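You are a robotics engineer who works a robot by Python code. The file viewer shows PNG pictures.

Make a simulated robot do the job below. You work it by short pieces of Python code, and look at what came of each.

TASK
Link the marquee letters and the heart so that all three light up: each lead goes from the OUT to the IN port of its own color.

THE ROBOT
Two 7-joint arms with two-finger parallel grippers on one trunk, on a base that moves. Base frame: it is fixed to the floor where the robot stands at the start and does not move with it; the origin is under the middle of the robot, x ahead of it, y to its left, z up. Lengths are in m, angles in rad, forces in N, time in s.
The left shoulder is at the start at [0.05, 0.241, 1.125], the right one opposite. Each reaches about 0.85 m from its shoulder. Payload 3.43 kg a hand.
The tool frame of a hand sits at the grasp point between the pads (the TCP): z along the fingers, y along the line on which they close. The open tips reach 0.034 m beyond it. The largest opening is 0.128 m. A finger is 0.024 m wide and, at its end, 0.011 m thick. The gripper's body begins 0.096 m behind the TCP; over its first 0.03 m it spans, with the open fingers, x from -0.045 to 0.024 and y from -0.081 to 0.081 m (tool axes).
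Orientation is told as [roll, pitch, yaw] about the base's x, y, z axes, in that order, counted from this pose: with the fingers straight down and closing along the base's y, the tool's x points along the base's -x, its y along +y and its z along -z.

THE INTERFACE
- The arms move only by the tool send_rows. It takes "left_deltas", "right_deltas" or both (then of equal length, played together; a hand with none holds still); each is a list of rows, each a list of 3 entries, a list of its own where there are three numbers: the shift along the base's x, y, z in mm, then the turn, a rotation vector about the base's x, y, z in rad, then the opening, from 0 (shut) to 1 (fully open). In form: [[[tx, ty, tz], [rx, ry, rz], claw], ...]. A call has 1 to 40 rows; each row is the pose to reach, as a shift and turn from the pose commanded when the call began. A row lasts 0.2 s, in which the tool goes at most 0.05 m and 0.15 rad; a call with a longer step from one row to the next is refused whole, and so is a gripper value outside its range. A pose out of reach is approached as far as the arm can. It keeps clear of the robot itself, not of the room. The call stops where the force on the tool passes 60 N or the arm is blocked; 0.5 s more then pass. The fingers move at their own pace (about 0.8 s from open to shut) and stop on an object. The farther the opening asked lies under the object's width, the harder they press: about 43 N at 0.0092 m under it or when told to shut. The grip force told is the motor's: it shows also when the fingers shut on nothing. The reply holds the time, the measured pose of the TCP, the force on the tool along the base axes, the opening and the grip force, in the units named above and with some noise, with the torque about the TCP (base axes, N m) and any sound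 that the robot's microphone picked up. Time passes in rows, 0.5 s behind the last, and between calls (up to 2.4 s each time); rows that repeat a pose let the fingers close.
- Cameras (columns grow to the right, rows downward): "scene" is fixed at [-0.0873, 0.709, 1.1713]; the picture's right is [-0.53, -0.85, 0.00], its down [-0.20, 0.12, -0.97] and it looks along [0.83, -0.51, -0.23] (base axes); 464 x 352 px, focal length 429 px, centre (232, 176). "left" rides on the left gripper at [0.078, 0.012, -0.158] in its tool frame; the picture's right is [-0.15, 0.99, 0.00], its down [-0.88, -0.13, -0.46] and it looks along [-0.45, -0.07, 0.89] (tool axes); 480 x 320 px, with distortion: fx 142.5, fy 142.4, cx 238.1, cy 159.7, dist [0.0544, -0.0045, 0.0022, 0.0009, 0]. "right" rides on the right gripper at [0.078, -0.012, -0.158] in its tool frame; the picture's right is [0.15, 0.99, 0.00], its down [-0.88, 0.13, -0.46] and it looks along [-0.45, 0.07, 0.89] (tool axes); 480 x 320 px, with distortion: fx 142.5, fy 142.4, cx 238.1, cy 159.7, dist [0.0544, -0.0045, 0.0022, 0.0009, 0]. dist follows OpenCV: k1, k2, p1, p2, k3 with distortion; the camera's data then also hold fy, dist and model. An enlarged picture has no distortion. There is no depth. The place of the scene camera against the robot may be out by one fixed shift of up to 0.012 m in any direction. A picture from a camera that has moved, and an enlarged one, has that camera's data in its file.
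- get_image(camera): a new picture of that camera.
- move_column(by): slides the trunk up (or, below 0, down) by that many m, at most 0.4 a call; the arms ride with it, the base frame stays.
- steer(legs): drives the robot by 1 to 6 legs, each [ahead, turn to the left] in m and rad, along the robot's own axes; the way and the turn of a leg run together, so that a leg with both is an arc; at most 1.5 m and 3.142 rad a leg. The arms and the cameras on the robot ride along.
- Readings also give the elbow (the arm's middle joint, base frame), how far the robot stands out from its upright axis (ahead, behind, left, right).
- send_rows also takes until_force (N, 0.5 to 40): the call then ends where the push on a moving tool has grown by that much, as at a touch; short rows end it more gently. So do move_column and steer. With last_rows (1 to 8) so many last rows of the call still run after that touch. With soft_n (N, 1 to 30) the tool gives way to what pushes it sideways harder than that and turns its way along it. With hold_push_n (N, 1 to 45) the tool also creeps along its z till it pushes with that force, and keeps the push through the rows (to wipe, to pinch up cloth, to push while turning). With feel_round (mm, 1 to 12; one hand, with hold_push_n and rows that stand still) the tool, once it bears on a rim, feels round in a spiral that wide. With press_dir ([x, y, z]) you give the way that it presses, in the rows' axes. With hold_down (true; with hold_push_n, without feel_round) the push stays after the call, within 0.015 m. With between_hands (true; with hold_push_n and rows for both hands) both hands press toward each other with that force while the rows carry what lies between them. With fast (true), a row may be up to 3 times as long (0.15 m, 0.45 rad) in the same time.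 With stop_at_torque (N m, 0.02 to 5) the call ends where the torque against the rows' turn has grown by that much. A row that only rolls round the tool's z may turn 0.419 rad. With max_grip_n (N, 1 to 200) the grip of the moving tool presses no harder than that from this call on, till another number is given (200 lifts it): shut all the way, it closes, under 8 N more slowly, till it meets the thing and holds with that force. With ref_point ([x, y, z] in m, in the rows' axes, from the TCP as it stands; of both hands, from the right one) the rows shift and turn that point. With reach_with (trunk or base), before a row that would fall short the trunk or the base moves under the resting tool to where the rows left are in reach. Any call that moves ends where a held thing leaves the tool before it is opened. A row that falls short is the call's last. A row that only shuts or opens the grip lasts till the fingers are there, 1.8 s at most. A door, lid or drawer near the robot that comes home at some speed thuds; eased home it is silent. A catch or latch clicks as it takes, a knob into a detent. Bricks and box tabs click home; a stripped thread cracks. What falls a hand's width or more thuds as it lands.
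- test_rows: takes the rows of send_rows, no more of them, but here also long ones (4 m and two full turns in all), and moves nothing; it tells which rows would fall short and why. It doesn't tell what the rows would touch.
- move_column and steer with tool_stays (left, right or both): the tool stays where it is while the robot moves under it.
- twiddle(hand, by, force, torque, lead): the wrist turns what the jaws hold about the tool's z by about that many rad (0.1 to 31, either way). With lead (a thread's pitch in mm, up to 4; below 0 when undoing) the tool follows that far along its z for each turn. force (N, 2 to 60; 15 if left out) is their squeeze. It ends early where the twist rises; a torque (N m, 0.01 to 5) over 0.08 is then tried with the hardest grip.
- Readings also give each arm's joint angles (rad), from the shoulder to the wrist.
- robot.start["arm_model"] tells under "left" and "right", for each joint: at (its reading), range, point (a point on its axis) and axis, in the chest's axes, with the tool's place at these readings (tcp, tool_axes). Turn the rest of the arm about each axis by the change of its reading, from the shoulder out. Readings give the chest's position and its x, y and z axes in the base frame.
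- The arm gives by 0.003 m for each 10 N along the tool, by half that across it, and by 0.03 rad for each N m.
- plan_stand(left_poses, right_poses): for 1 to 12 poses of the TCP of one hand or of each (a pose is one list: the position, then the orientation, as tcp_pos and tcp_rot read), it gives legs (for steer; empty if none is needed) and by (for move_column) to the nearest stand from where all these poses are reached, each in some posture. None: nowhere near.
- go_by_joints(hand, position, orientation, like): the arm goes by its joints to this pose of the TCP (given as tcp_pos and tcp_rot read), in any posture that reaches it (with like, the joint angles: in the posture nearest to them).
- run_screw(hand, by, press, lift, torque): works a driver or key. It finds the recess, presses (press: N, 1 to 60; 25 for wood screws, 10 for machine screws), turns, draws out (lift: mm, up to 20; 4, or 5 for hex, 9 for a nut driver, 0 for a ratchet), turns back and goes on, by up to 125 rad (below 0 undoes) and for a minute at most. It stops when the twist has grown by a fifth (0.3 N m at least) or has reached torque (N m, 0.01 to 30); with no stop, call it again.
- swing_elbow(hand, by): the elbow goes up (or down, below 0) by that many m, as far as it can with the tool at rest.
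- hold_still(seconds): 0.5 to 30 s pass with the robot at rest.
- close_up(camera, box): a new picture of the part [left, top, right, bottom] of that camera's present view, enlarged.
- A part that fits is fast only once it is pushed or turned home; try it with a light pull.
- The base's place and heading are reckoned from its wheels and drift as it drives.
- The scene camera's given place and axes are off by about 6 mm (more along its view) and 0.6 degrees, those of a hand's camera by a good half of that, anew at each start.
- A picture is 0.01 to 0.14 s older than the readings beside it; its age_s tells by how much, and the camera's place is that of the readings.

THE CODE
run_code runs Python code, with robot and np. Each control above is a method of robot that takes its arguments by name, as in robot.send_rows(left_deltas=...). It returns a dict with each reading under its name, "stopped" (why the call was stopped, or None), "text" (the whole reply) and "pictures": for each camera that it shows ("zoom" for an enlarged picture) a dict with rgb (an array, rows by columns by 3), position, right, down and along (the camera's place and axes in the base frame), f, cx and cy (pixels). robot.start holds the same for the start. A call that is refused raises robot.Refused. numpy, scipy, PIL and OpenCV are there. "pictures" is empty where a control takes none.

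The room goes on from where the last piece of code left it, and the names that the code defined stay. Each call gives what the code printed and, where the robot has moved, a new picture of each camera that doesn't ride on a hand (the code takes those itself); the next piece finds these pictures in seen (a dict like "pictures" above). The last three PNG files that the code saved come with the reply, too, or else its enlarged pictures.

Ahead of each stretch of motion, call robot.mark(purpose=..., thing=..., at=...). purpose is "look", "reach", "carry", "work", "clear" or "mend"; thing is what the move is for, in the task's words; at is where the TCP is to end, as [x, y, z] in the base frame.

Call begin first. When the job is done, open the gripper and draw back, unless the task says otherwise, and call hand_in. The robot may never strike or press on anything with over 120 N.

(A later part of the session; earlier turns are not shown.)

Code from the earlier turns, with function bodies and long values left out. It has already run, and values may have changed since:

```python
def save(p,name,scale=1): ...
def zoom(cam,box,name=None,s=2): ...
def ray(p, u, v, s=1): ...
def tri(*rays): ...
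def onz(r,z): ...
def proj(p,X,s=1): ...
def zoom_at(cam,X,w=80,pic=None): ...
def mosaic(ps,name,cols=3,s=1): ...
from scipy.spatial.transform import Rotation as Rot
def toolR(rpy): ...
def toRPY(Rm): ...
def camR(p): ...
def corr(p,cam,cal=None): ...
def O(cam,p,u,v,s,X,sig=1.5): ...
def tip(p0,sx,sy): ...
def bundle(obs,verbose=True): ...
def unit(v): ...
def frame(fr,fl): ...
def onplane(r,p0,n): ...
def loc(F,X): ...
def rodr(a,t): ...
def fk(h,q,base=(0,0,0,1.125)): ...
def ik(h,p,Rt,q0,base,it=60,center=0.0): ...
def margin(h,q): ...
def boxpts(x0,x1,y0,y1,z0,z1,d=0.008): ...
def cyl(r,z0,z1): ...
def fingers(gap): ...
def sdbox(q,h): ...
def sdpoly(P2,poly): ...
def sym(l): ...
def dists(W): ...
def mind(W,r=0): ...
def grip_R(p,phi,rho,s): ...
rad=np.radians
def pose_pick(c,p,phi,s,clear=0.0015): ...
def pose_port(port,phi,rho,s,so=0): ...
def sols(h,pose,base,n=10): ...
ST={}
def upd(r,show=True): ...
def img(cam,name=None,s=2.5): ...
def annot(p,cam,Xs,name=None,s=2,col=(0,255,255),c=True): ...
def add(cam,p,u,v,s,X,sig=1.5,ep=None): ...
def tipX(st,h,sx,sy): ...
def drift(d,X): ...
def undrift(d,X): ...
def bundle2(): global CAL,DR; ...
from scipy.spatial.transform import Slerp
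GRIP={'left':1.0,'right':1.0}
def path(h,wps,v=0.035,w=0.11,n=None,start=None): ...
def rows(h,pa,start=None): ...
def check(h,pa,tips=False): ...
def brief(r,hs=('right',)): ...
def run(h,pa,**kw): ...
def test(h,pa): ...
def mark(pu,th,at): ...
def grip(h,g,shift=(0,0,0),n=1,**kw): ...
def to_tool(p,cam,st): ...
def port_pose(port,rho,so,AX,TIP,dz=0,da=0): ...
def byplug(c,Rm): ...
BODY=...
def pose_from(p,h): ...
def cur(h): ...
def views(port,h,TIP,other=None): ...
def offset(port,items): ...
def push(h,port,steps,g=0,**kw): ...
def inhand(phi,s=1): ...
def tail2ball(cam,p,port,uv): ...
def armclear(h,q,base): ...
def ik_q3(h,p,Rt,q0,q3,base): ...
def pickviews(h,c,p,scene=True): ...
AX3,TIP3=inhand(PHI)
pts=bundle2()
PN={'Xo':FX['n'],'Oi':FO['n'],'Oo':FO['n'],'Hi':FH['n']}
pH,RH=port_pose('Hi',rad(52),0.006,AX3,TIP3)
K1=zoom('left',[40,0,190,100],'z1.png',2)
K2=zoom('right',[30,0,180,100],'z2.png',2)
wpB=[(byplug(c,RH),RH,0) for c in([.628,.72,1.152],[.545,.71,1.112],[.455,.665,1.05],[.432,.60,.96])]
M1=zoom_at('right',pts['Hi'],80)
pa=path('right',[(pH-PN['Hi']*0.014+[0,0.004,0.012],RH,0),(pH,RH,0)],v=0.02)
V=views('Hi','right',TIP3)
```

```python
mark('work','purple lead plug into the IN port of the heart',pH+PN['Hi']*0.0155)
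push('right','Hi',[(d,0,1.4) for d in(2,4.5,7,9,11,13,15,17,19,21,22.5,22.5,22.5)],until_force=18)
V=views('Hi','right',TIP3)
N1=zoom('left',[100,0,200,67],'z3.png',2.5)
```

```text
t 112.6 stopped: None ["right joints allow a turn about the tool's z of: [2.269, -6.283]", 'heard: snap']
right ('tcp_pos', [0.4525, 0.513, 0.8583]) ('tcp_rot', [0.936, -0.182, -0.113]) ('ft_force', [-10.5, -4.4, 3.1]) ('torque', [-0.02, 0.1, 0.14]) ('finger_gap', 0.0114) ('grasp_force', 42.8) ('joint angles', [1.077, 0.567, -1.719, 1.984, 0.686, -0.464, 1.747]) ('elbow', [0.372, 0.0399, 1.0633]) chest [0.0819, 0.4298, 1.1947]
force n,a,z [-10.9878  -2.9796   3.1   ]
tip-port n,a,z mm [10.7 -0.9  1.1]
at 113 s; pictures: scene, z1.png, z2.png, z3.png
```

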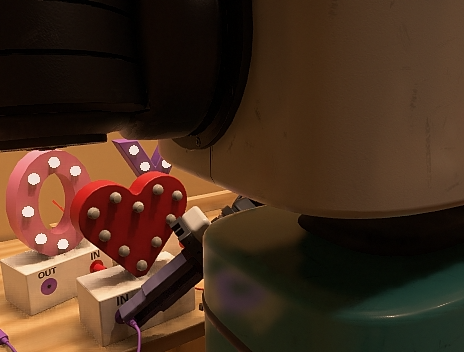

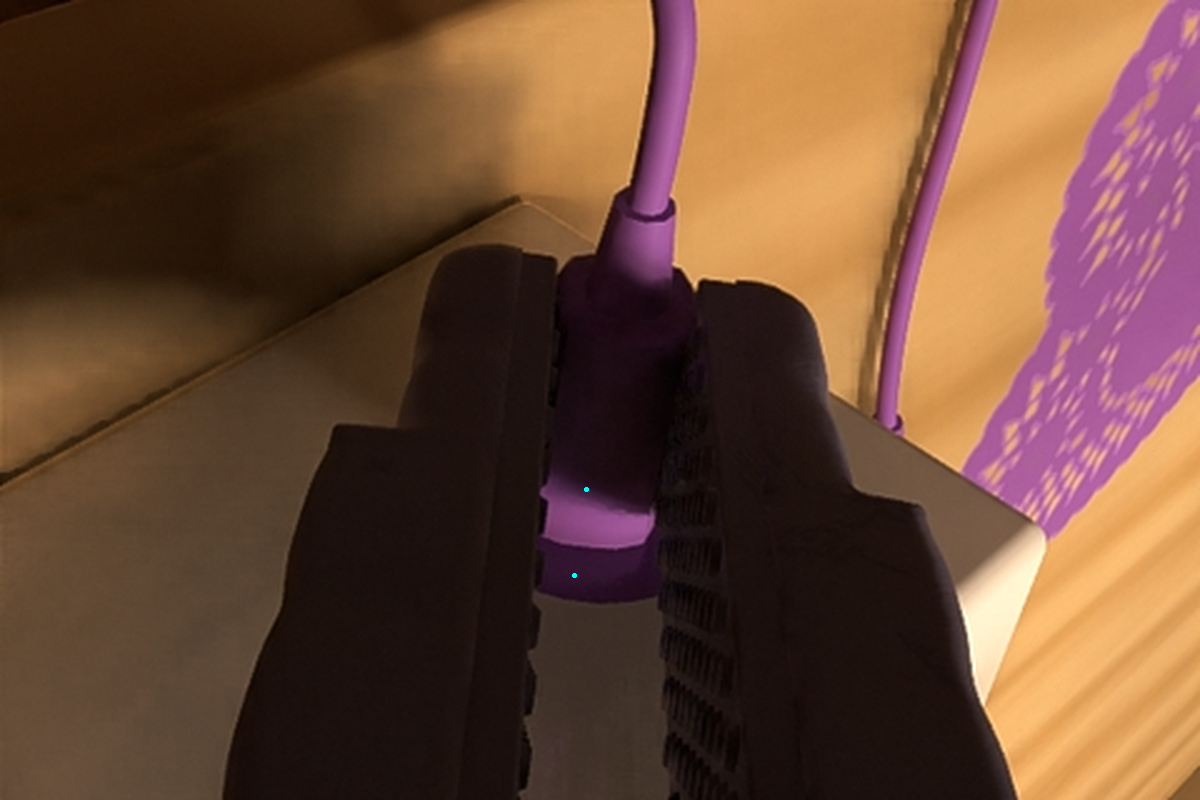

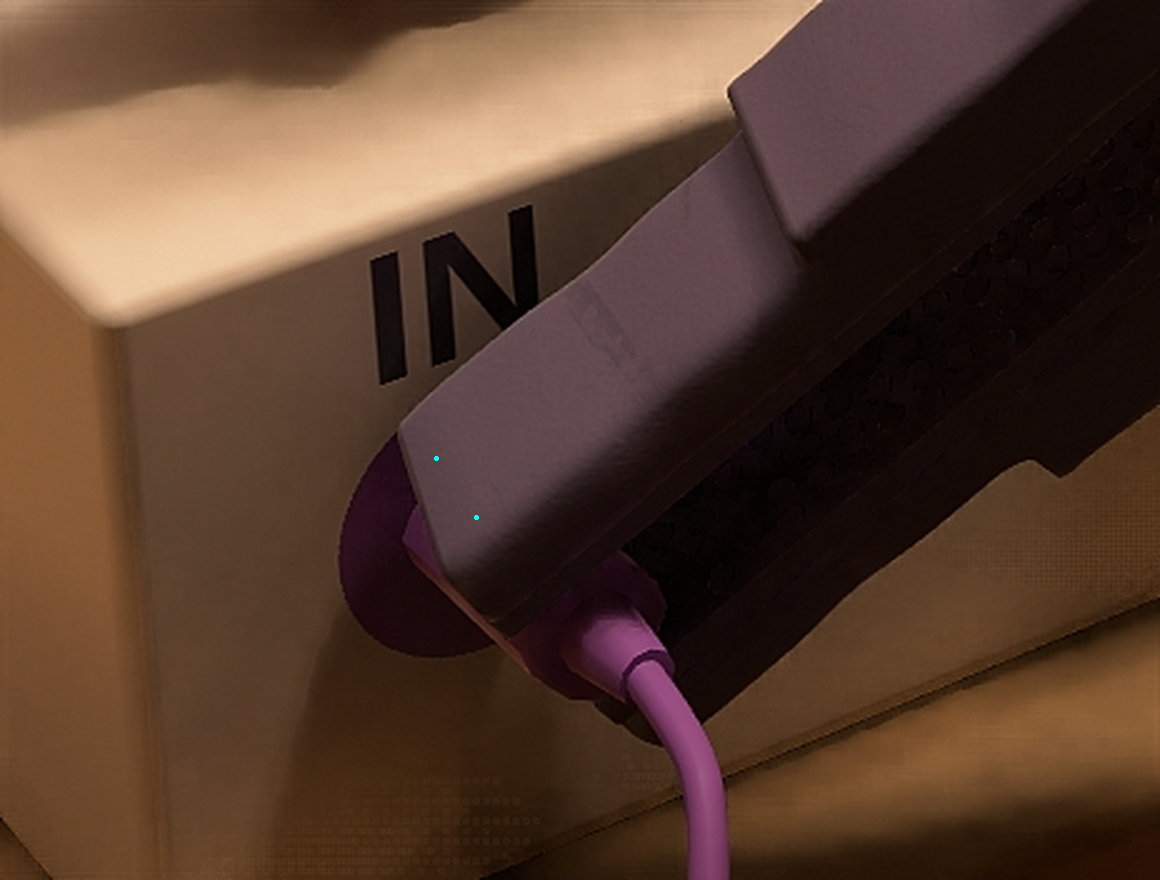

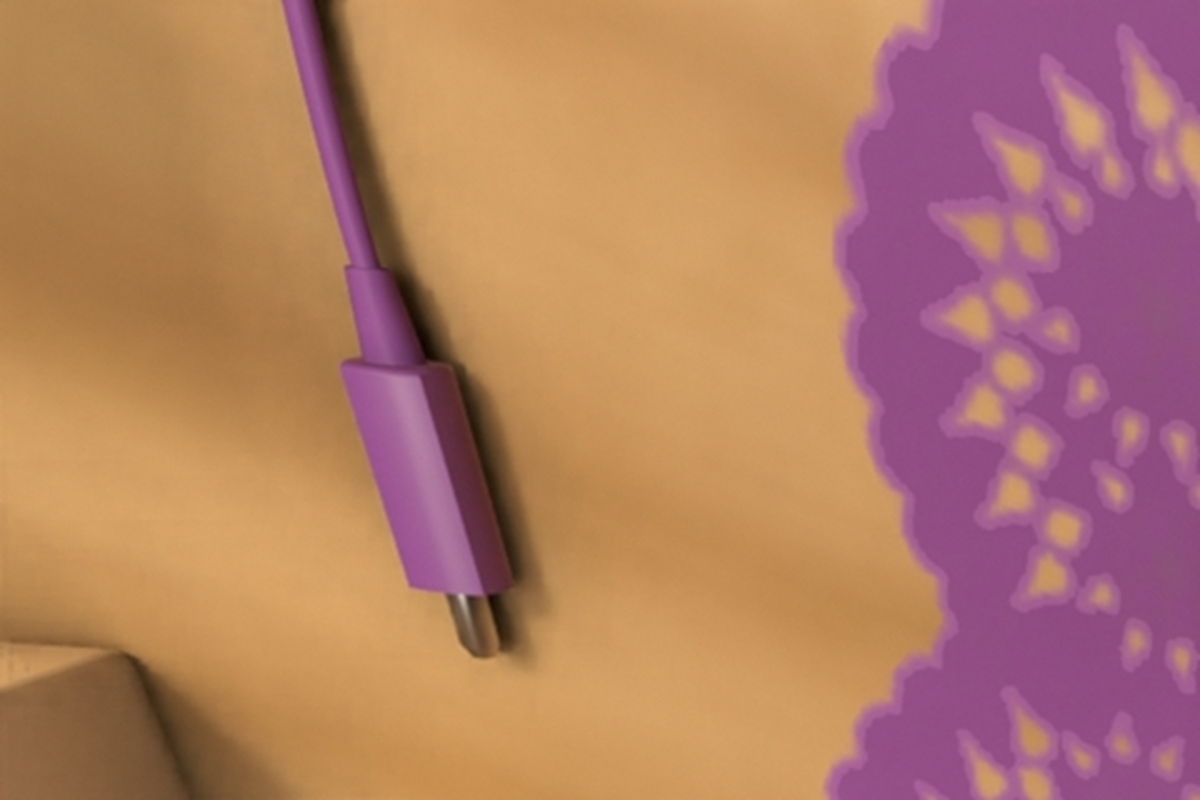

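```python
mark('work','light pull on the purple plug in the heart',cur('right')[0])
push('right','Hi',[(-4.5,0,0),(-8.3,0,0),(-8.3,0,0),(-8.3,0,0)])
V=views('Hi','right',TIP3)
N2=zoom('scene',[0,293,78,352],'z3.png',2.5)
q=corr(N1,'left');t2=onz(ray(q,367,268,2.5),.8072);t1=onz(ray(q,486,657,2.5),.8072);print(t2,t1,np.linalg.norm(t1-t2))
p4=unit(t1-t2);c4=(t1+t2)/2;print(np.degrees(np.arctan2(p4[1],p4[0])))
for phi in(12,15,18):
    pk4,Rk4=pose_pick(c4,p4,rad(phi),1,0.0006);o=[mind(BODY@Rk4.T+pk4+[0,0,dz]) for dz in(0,.03)]
    for rho in(-35,-40,-45,-50,-55):
        o.append((rho,min(mind(BODY@Rt.T+p) for p,Rt in[port_pose('Oo',rad(rho),so,*inhand(rad(phi))) for so in(-.0095,.012)])))
    print(phi,o)
```

```text
t 113.5 stopped: None ["right joints allow a turn about the tool's z of: [2.269, -6.283]"]
right ('tcp_pos', [0.4521, 0.5133, 0.8581]) ('tcp_rot', [0.937, -0.192, -0.123]) ('ft_force', [2.9, 1.7, 1.2]) ('torque', [0.06, -0.06, 0.05]) ('finger_gap', 0.0114) ('grasp_force', 43.0) ('joint angles', [1.049, 0.571, -1.696, 1.997, 0.644, -0.485, 1.763]) ('elbow', [0.3653, 0.0389, 1.0579]) chest [0.082, 0.4285, 1.1943]
force n,a,z [3.0985 1.3035 1.2   ]
tip-port n,a,z mm [9.6 0.2 0.2]
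[0.5458 0.6895 0.8072] [0.5886 0.7037 0.8072] 0.04509409364324728
18.30240484954268
12 [(0.0243, 'Hs'), (0.0241, 'Hs'), (-35, (0.0126, 'Hs')), (-40, (0.0228, 'Hs')), (-45, (0.034, 'Hs')), (-50, (0.0454, 'Hs')), (-55, (0.053, 'T'))]
15 [(0.0233, 'Hs'), (0.022, 'Hs'), (-35, (0.0089, 'Hs')), (-40, (0.0202, 'Hs')), (-45, (0.0316, 'Hs')), (-50, (0.0429, 'Hs')), (-55, (0.0517, 'T'))]
18 [(0.0225, 'Hs'), (0.0203, 'Hs'), (-35, (0.0067, 'Hs')), (-40, (0.0179, 'Hs')), (-45, (0.029, 'Hs')), (-50, (0.0402, 'Hs')), (-55, (0.0502, 'T'))]
at 114 s; pictures: scene, z1.png, z2.png, z3.png
```

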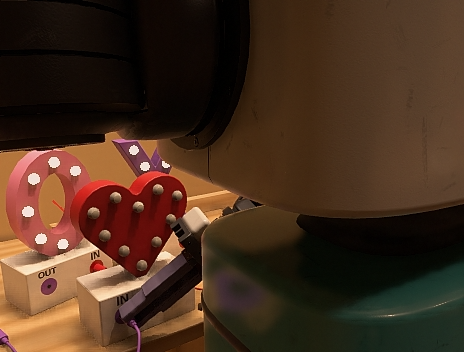

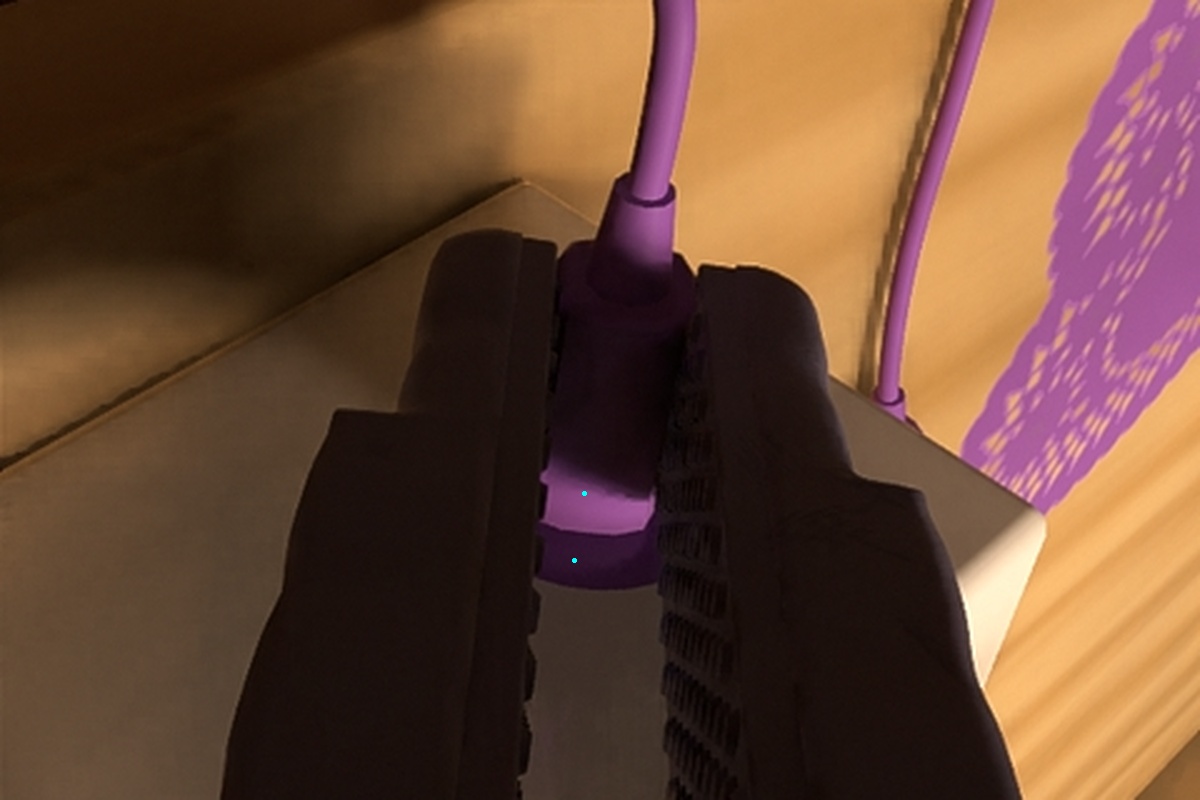

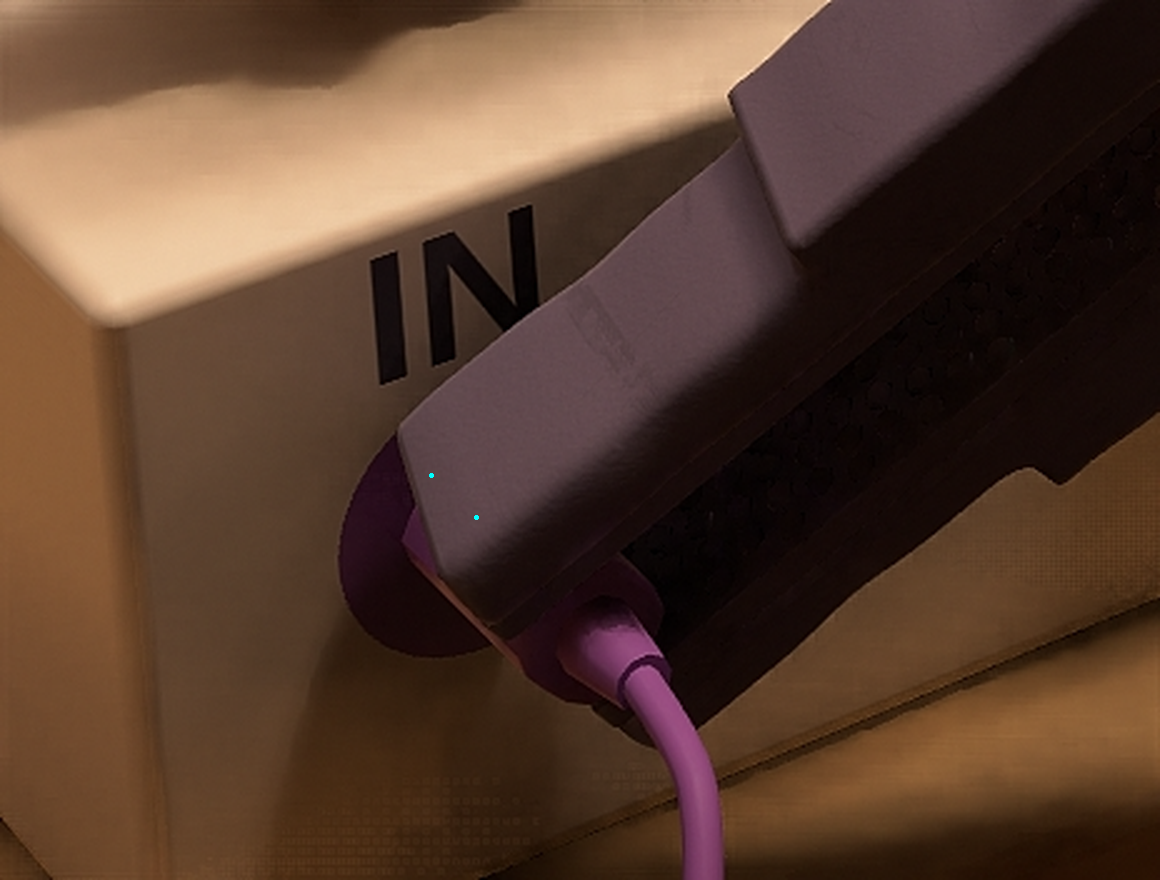

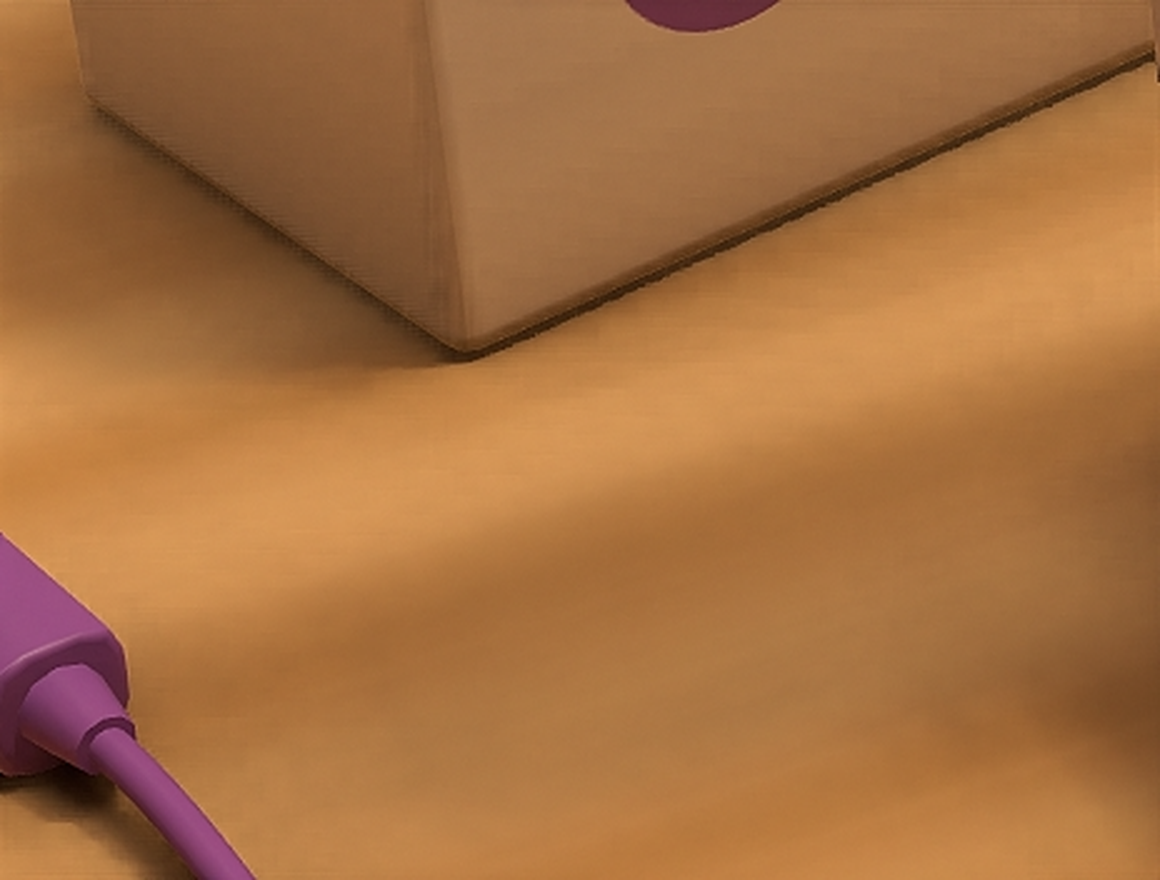

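```python
print(tri(ray(corr(N1,'left'),367,268,2.5),ray(corr(N2,'scene'),108,744,2.5)))
PH4=rad(14)
pk4,Rk4=pose_pick(c4,p4,PH4,1,0.0006)
pl,Rl_=cur('left')
wl=[(pk4+[0,0.045,0.085],Rk4,.3),(pk4+[0,0,0.03],Rk4,.3)]
pal=path('left',wl,v=0.028);cl=check('left',pal,True);n=len(pal)
mark('clear','purple plug in the heart',[.445,.33,.99])
grip('right',0.19,(1.2,0.5,0.3),2)
assert ST['right_finger_gap']>0.02
p0,Rc=cur('right')
par=path('right',[(p0-Rc[:,2]*0.03,Rc,.2),([.445,.33,.99],Rc,.5)],n=n);cr_=check('right',par)
tr=robot.test_rows(left_deltas=rows('left',pal),right_deltas=rows('right',par))['text'];print(tr)
assert tr.startswith('every') and min(cl)[0]>.018 and min(cr_)[0]>.012
mark('reach','free plug of the purple lead',pk4)
r=upd(robot.send_rows(left_deltas=rows('left',pal),right_deltas=rows('right',par)),False);GRIP.update(left=.3,right=.5);brief(r,('left','right'))
stK=dict(ST)
F1,F2=pickviews('left',c4,p4);print(pk4);img('right','z3.png',2);
```

```text
(array([0.5461, 0.689 , 0.8057]), array([0.0002, 0.0002]))
left rows 12 min clearance (0.0227, 'Hs') at row 11 end (0.0227, 'Hs')
t 114.5 stopped: None ["right joints allow a turn about the tool's z of: [2.269, -6.283]"]
right ('tcp_pos', [0.4512, 0.5145, 0.8584]) ('tcp_rot', [0.937, -0.192, -0.123]) ('ft_force', [-0.3, -0.7, 0.3]) ('torque', [-0.01, 0.0, -0.01]) ('finger_gap', 0.0249) ('grasp_force', 0.0) ('joint angles', [1.047, 0.571, -1.696, 1.997, 0.644, -0.485, 1.761]) ('elbow', [0.3671, 0.0373, 1.055]) chest [0.0818, 0.4283, 1.1943]
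right rows 12 min clearance (0.0195, 'Hb') at row 0 end (0.0867, 'Hs')
every row is in reach
t 118.1 stopped: None ["left joints allow a turn about the tool's z of: [4.363, -1.745]", "right joints allow a turn about the tool's z of: [2.618, -3.84]"]
left ('tcp_pos', [0.5581, 0.6948, 0.8669]) ('tcp_rot', [0.008, -0.247, 0.322]) ('ft_force', [0.5, -0.9, -1.0]) ('torque', [-0.02, -0.01, 0.01]) ('finger_gap', 0.0384) ('grasp_force', 0.1) ('joint angles', [1.183, 0.941, -1.417, 1.909, 1.063, -1.433, 1.309]) ('elbow', [0.3199, 0.909, 1.125]) chest [0.0814, 0.4286, 1.196]
right ('tcp_pos', [0.4451, 0.3298, 0.9932]) ('tcp_rot', [0.937, -0.194, -0.126]) ('ft_force', [-0.5, -0.2, -1.1]) ('torque', [-0.02, 0.0, -0.02]) ('finger_gap', 0.0654) ('grasp_force', 0.1) ('joint angles', [1.637, 1.278, -1.915, 2.342, 1.81, -0.456, 0.815]) ('elbow', [0.2429, -0.1033, 1.1972]) chest [0.0814, 0.4286, 1.196]
[0.5577 0.6951 0.8669]
[0.5594 0.694  0.8368]
at 118 s; pictures: scene, z1.png, z2.png, z3.png
```

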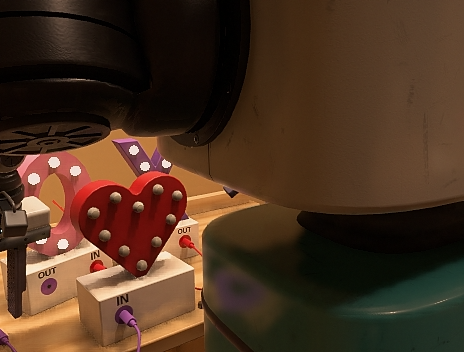

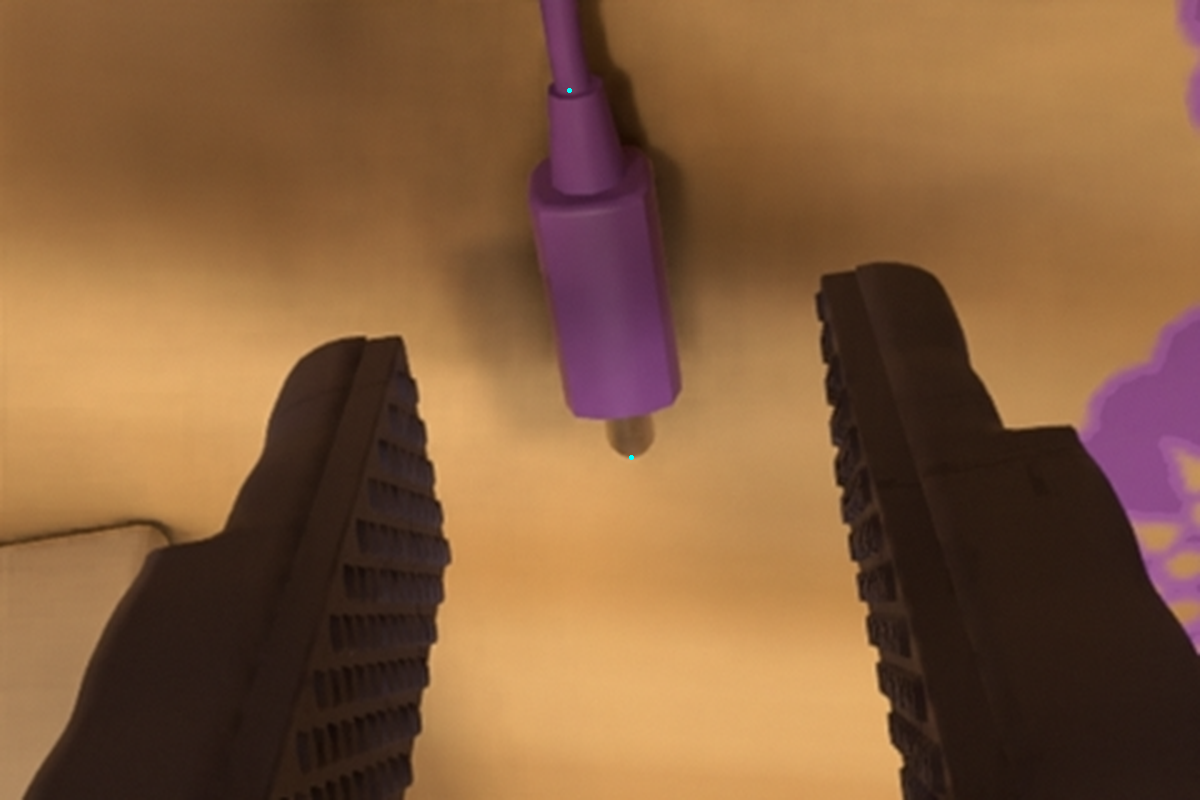

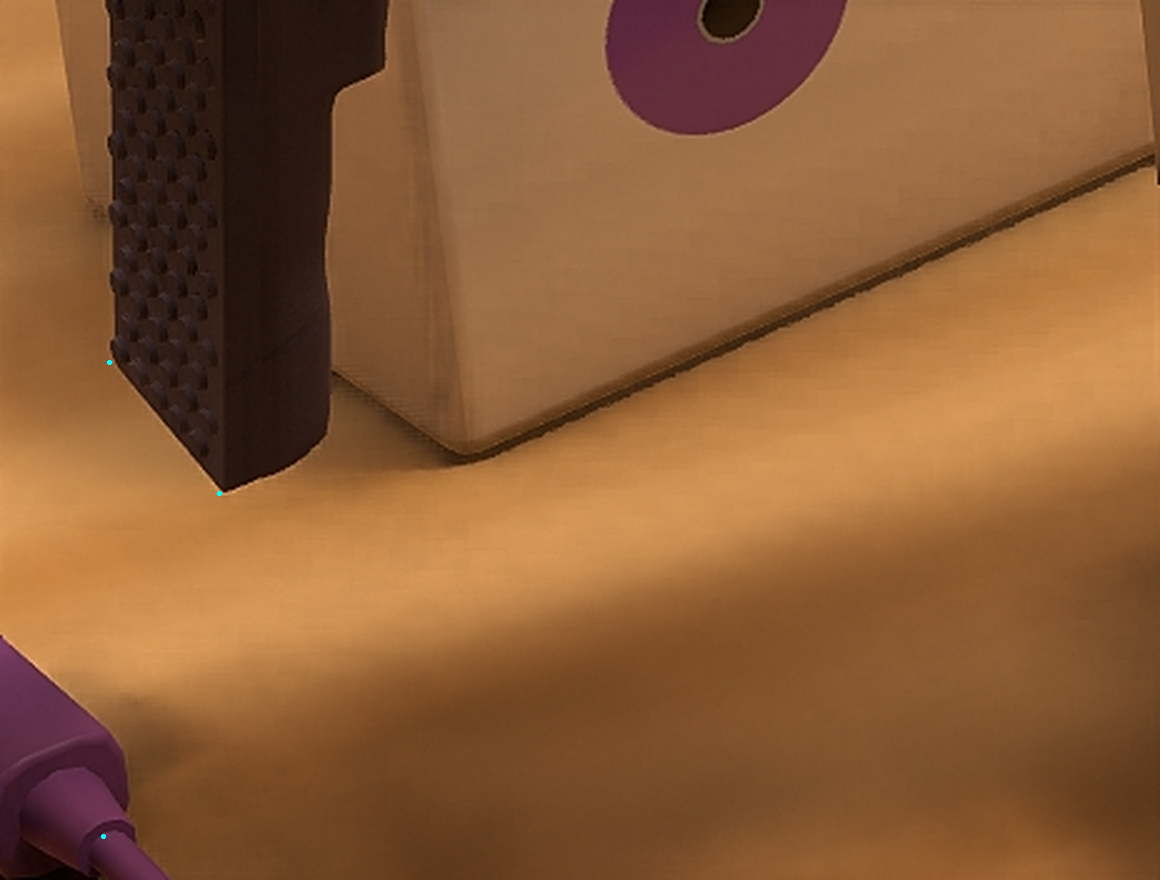

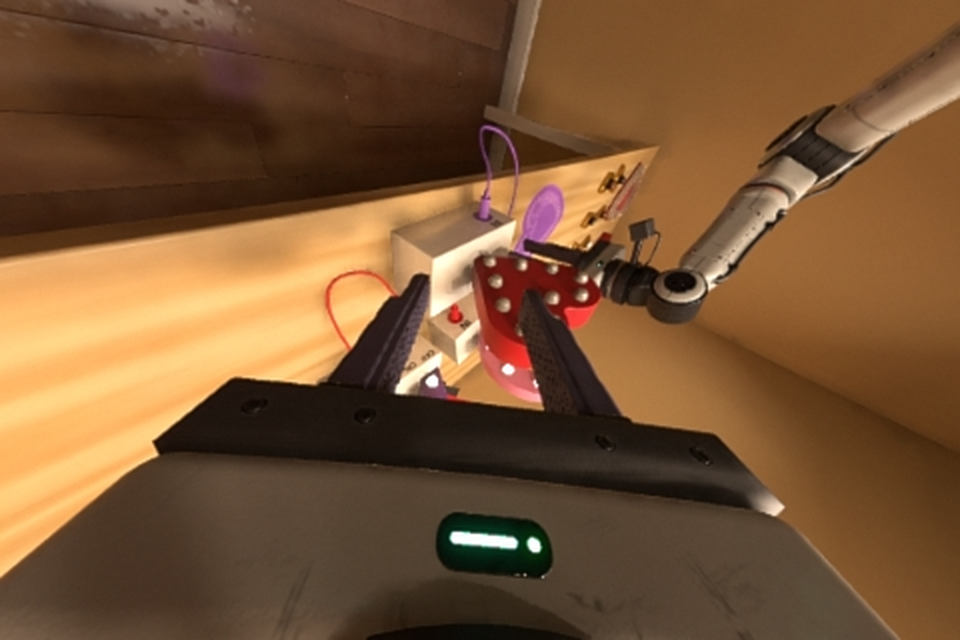

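```python
r=run('left',path('left',[(pk4+[-0.0006,0,-0.0008],Rk4,0.3)],v=0.008),until_force=5)
grip('left',0,(0,0,0.4 if r['left_ft_force'][2]>2 else 0),3)
C6=zoom('left',[200,116,280,169],'z1.png',2.5);zoom('scene',[0,293,78,352],'z2.png',2.5)
AX4,TIP4=inhand(PH4)
pQ,RQ=port_pose('Oo',rad(-47),0.006,AX4,TIP4)
p0,Rc=cur('left');sl=Slerp([0,1],Rot.from_matrix([Rc,RQ]))
wp=[(byplug([.567,.69,.832],sl(.15).as_matrix()),sl(.15).as_matrix(),0),(byplug([.577,.645,.84],sl(.8).as_matrix()),sl(.8).as_matrix(),0),(pQ-PN['Oo']*0.009,RQ,0),(pQ,RQ,0)]
pa=path('left',wp,v=0.018,w=.09);print(check('left',pa,True));test('left',pa);print([mind(np.array([p+Rm@TIP4,p+Rm@(TIP4-AX4*.046)])) for p,Rm,g in pa])
```

```text
t 119.9 stopped: None ["left joints allow a turn about the tool's z of: [4.538, -1.745]"]
left ('tcp_pos', [0.5609, 0.6935, 0.8361]) ('tcp_rot', [0.001, -0.253, 0.314]) ('ft_force', [0.8, 0.0, 1.1]) ('torque', [0.03, 0.01, -0.03]) ('finger_gap', 0.0384) ('grasp_force', 0.0) ('joint angles', [1.126, 0.923, -1.438, 1.869, 1.004, -1.363, 1.306]) ('elbow', [0.3178, 0.9041, 1.1116]) chest [0.0813, 0.4285, 1.196]
t 121.5 stopped: None ["left joints allow a turn about the tool's z of: [4.538, -1.745]"]
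left ('tcp_pos', [0.5609, 0.6934, 0.8361]) ('tcp_rot', [0.0, -0.247, 0.314]) ('ft_force', [0.5, 0.4, 0.3]) ('torque', [-0.04, 0.02, -0.03]) ('finger_gap', 0.0117) ('grasp_force', 43.6) ('joint angles', [1.126, 0.922, -1.436, 1.864, 1.012, -1.367, 1.302]) ('elbow', [0.3178, 0.9041, 1.1116]) chest [0.0814, 0.4286, 1.196]
left rows 13 min clearance (0.006, 'T') at row 0 end (0.0195, 'Ob')
[(0.006, 'T'), (0.0191, 'T'), (0.0247, 'T'), (0.0244, 'T'), (0.0243, 'T'), (0.0243, 'T'), (0.0242, 'Ob'), (0.0227, 'Ob'), (0.0237, 'Ob'), (0.0241, 'T'), (0.0162, 'Hb'), (0.0175, 'Hb'), (0.0195, 'Ob')]
every row is in reach
[(0.013, 'T'), (0.0269, 'T'), (0.0338, 'T'), (0.0348, 'T'), (0.0359, 'T'), (0.0352, 'Ob'), (0.0281, 'Ob'), (0.0206, 'Ob'), (0.0141, 'Ob'), (0.0148, 'Ob'), (0.0147, 'Hb'), (0.0137, 'Ob'), (0.0071, 'Ob')]
at 122 s; pictures: scene, z1.png, z2.png
```

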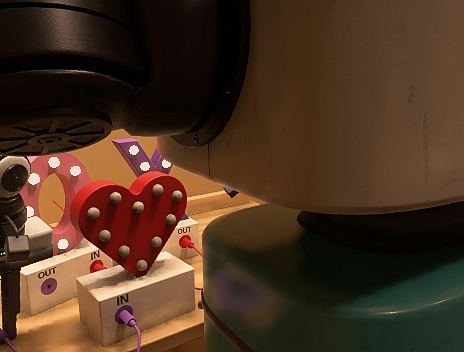

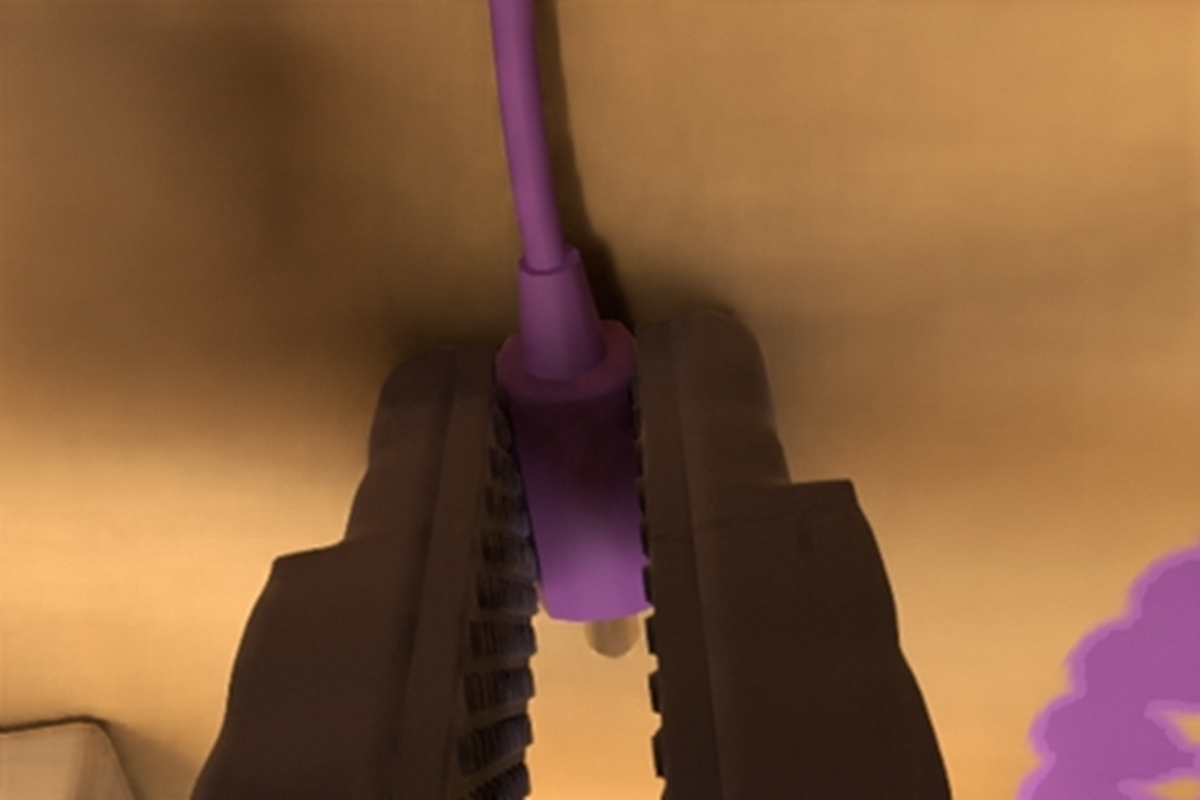

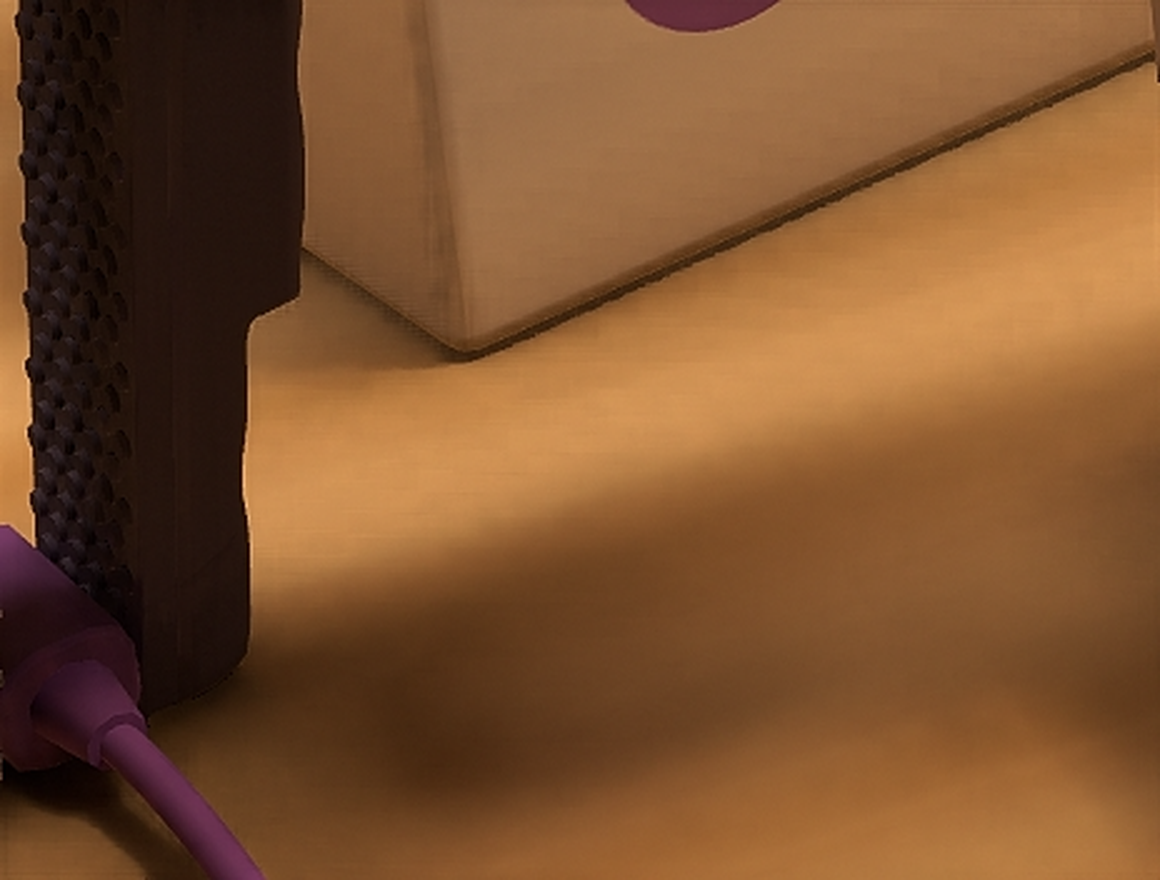

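```python
mark('carry','purple lead to the OUT port of the O',pQ)
run('left',pa)
V=views('Oo','left',TIP4)
```

```text
t 124.5 stopped: None ["left joints allow a turn about the tool's z of: [4.014, -1.92]"]
left ('tcp_pos', [0.5815, 0.6256, 0.8587]) ('tcp_rot', [-0.836, -0.171, 0.517]) ('ft_force', [-0.7, 0.2, -0.3]) ('torque', [-0.03, 0.02, 0.04]) ('finger_gap', 0.0118) ('grasp_force', 42.9) ('joint angles', [0.869, 1.143, -1.309, 1.864, 1.459, -0.463, 0.99]) ('elbow', [0.2456, 0.9425, 1.103]) chest [0.0814, 0.4286, 1.1957]
tip-port n,a,z mm [-5.6  2.   0.5]
at 125 s; pictures: scene, z1.png, z2.png
```

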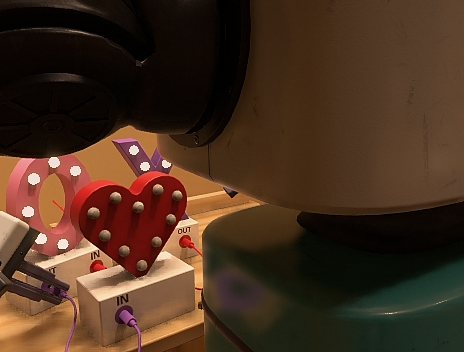

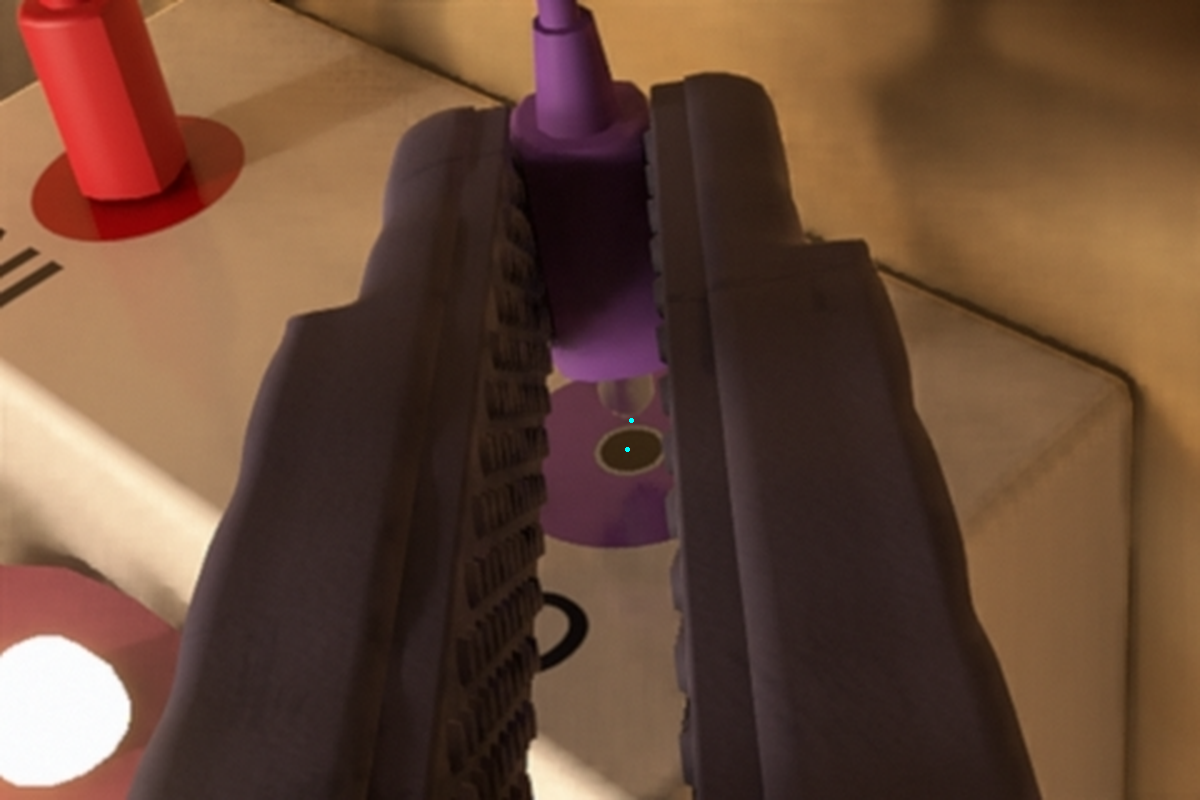

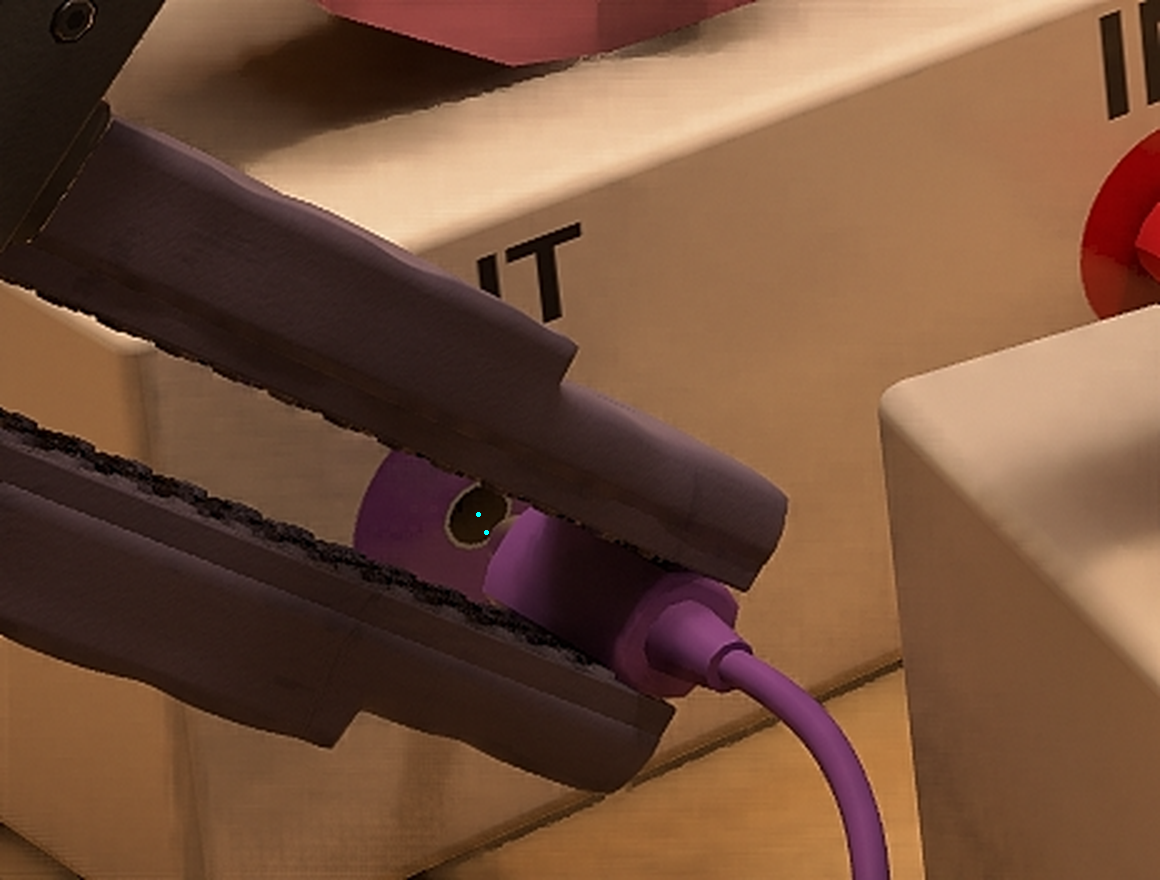

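```python
print(tail2ball('scene',V['scene'],'Oo',(731,666)))
x=offset('Oo',[('left',V['left'],(626,391),(631,450),2),('scene',V['scene'],(512,537),(478,515),3),('scene',V['scene'],tail2ball('scene',V['scene'],'Oo',(731,666)),(478,515),4)])
assert abs(x[1])<2.5 and abs(x[2])<2.5 and -10.5<x[0]<-5.5
D=-x[0]-2.3+9.5+6.5
mark('work','purple lead plug into the OUT port of the O',pQ+PN['Oo']*0.0155)
push('left','Oo',[(d,-x[1],-x[2]) for d in list(np.linspace(2,D,11))+[D,D]],until_force=18)
V=views('Oo','left',TIP4)
```

```text
[518.1029 543.7791]
ball centre - hole (n,a,z) mm [-7.9507  0.2022 -0.4539] res [-0.4407  0.265   0.7131  1.3176 -0.9909 -0.7066] sd [0.9275 0.6644 0.6075]
t 127.3 stopped: None ["left joints allow a turn about the tool's z of: [3.84, -2.094]", 'heard: snap']
left ('tcp_pos', [0.5958, 0.6313, 0.8605]) ('tcp_rot', [-0.834, -0.159, 0.51]) ('ft_force', [-12.8, -0.6, 3.8]) ('torque', [-0.01, 0.2, -0.12]) ('finger_gap', 0.0117) ('grasp_force', 43.0) ('joint angles', [0.883, 1.108, -1.288, 1.789, 1.569, -0.506, 0.878]) ('elbow', [0.2554, 0.9379, 1.1018]) chest [0.0818, 0.429, 1.1957]
force n,a,z [-12.2717   3.6886   3.8   ]
tip-port n,a,z mm [10.8  1.5  0.1]
at 127 s; pictures: scene, z1.png, z2.png
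```

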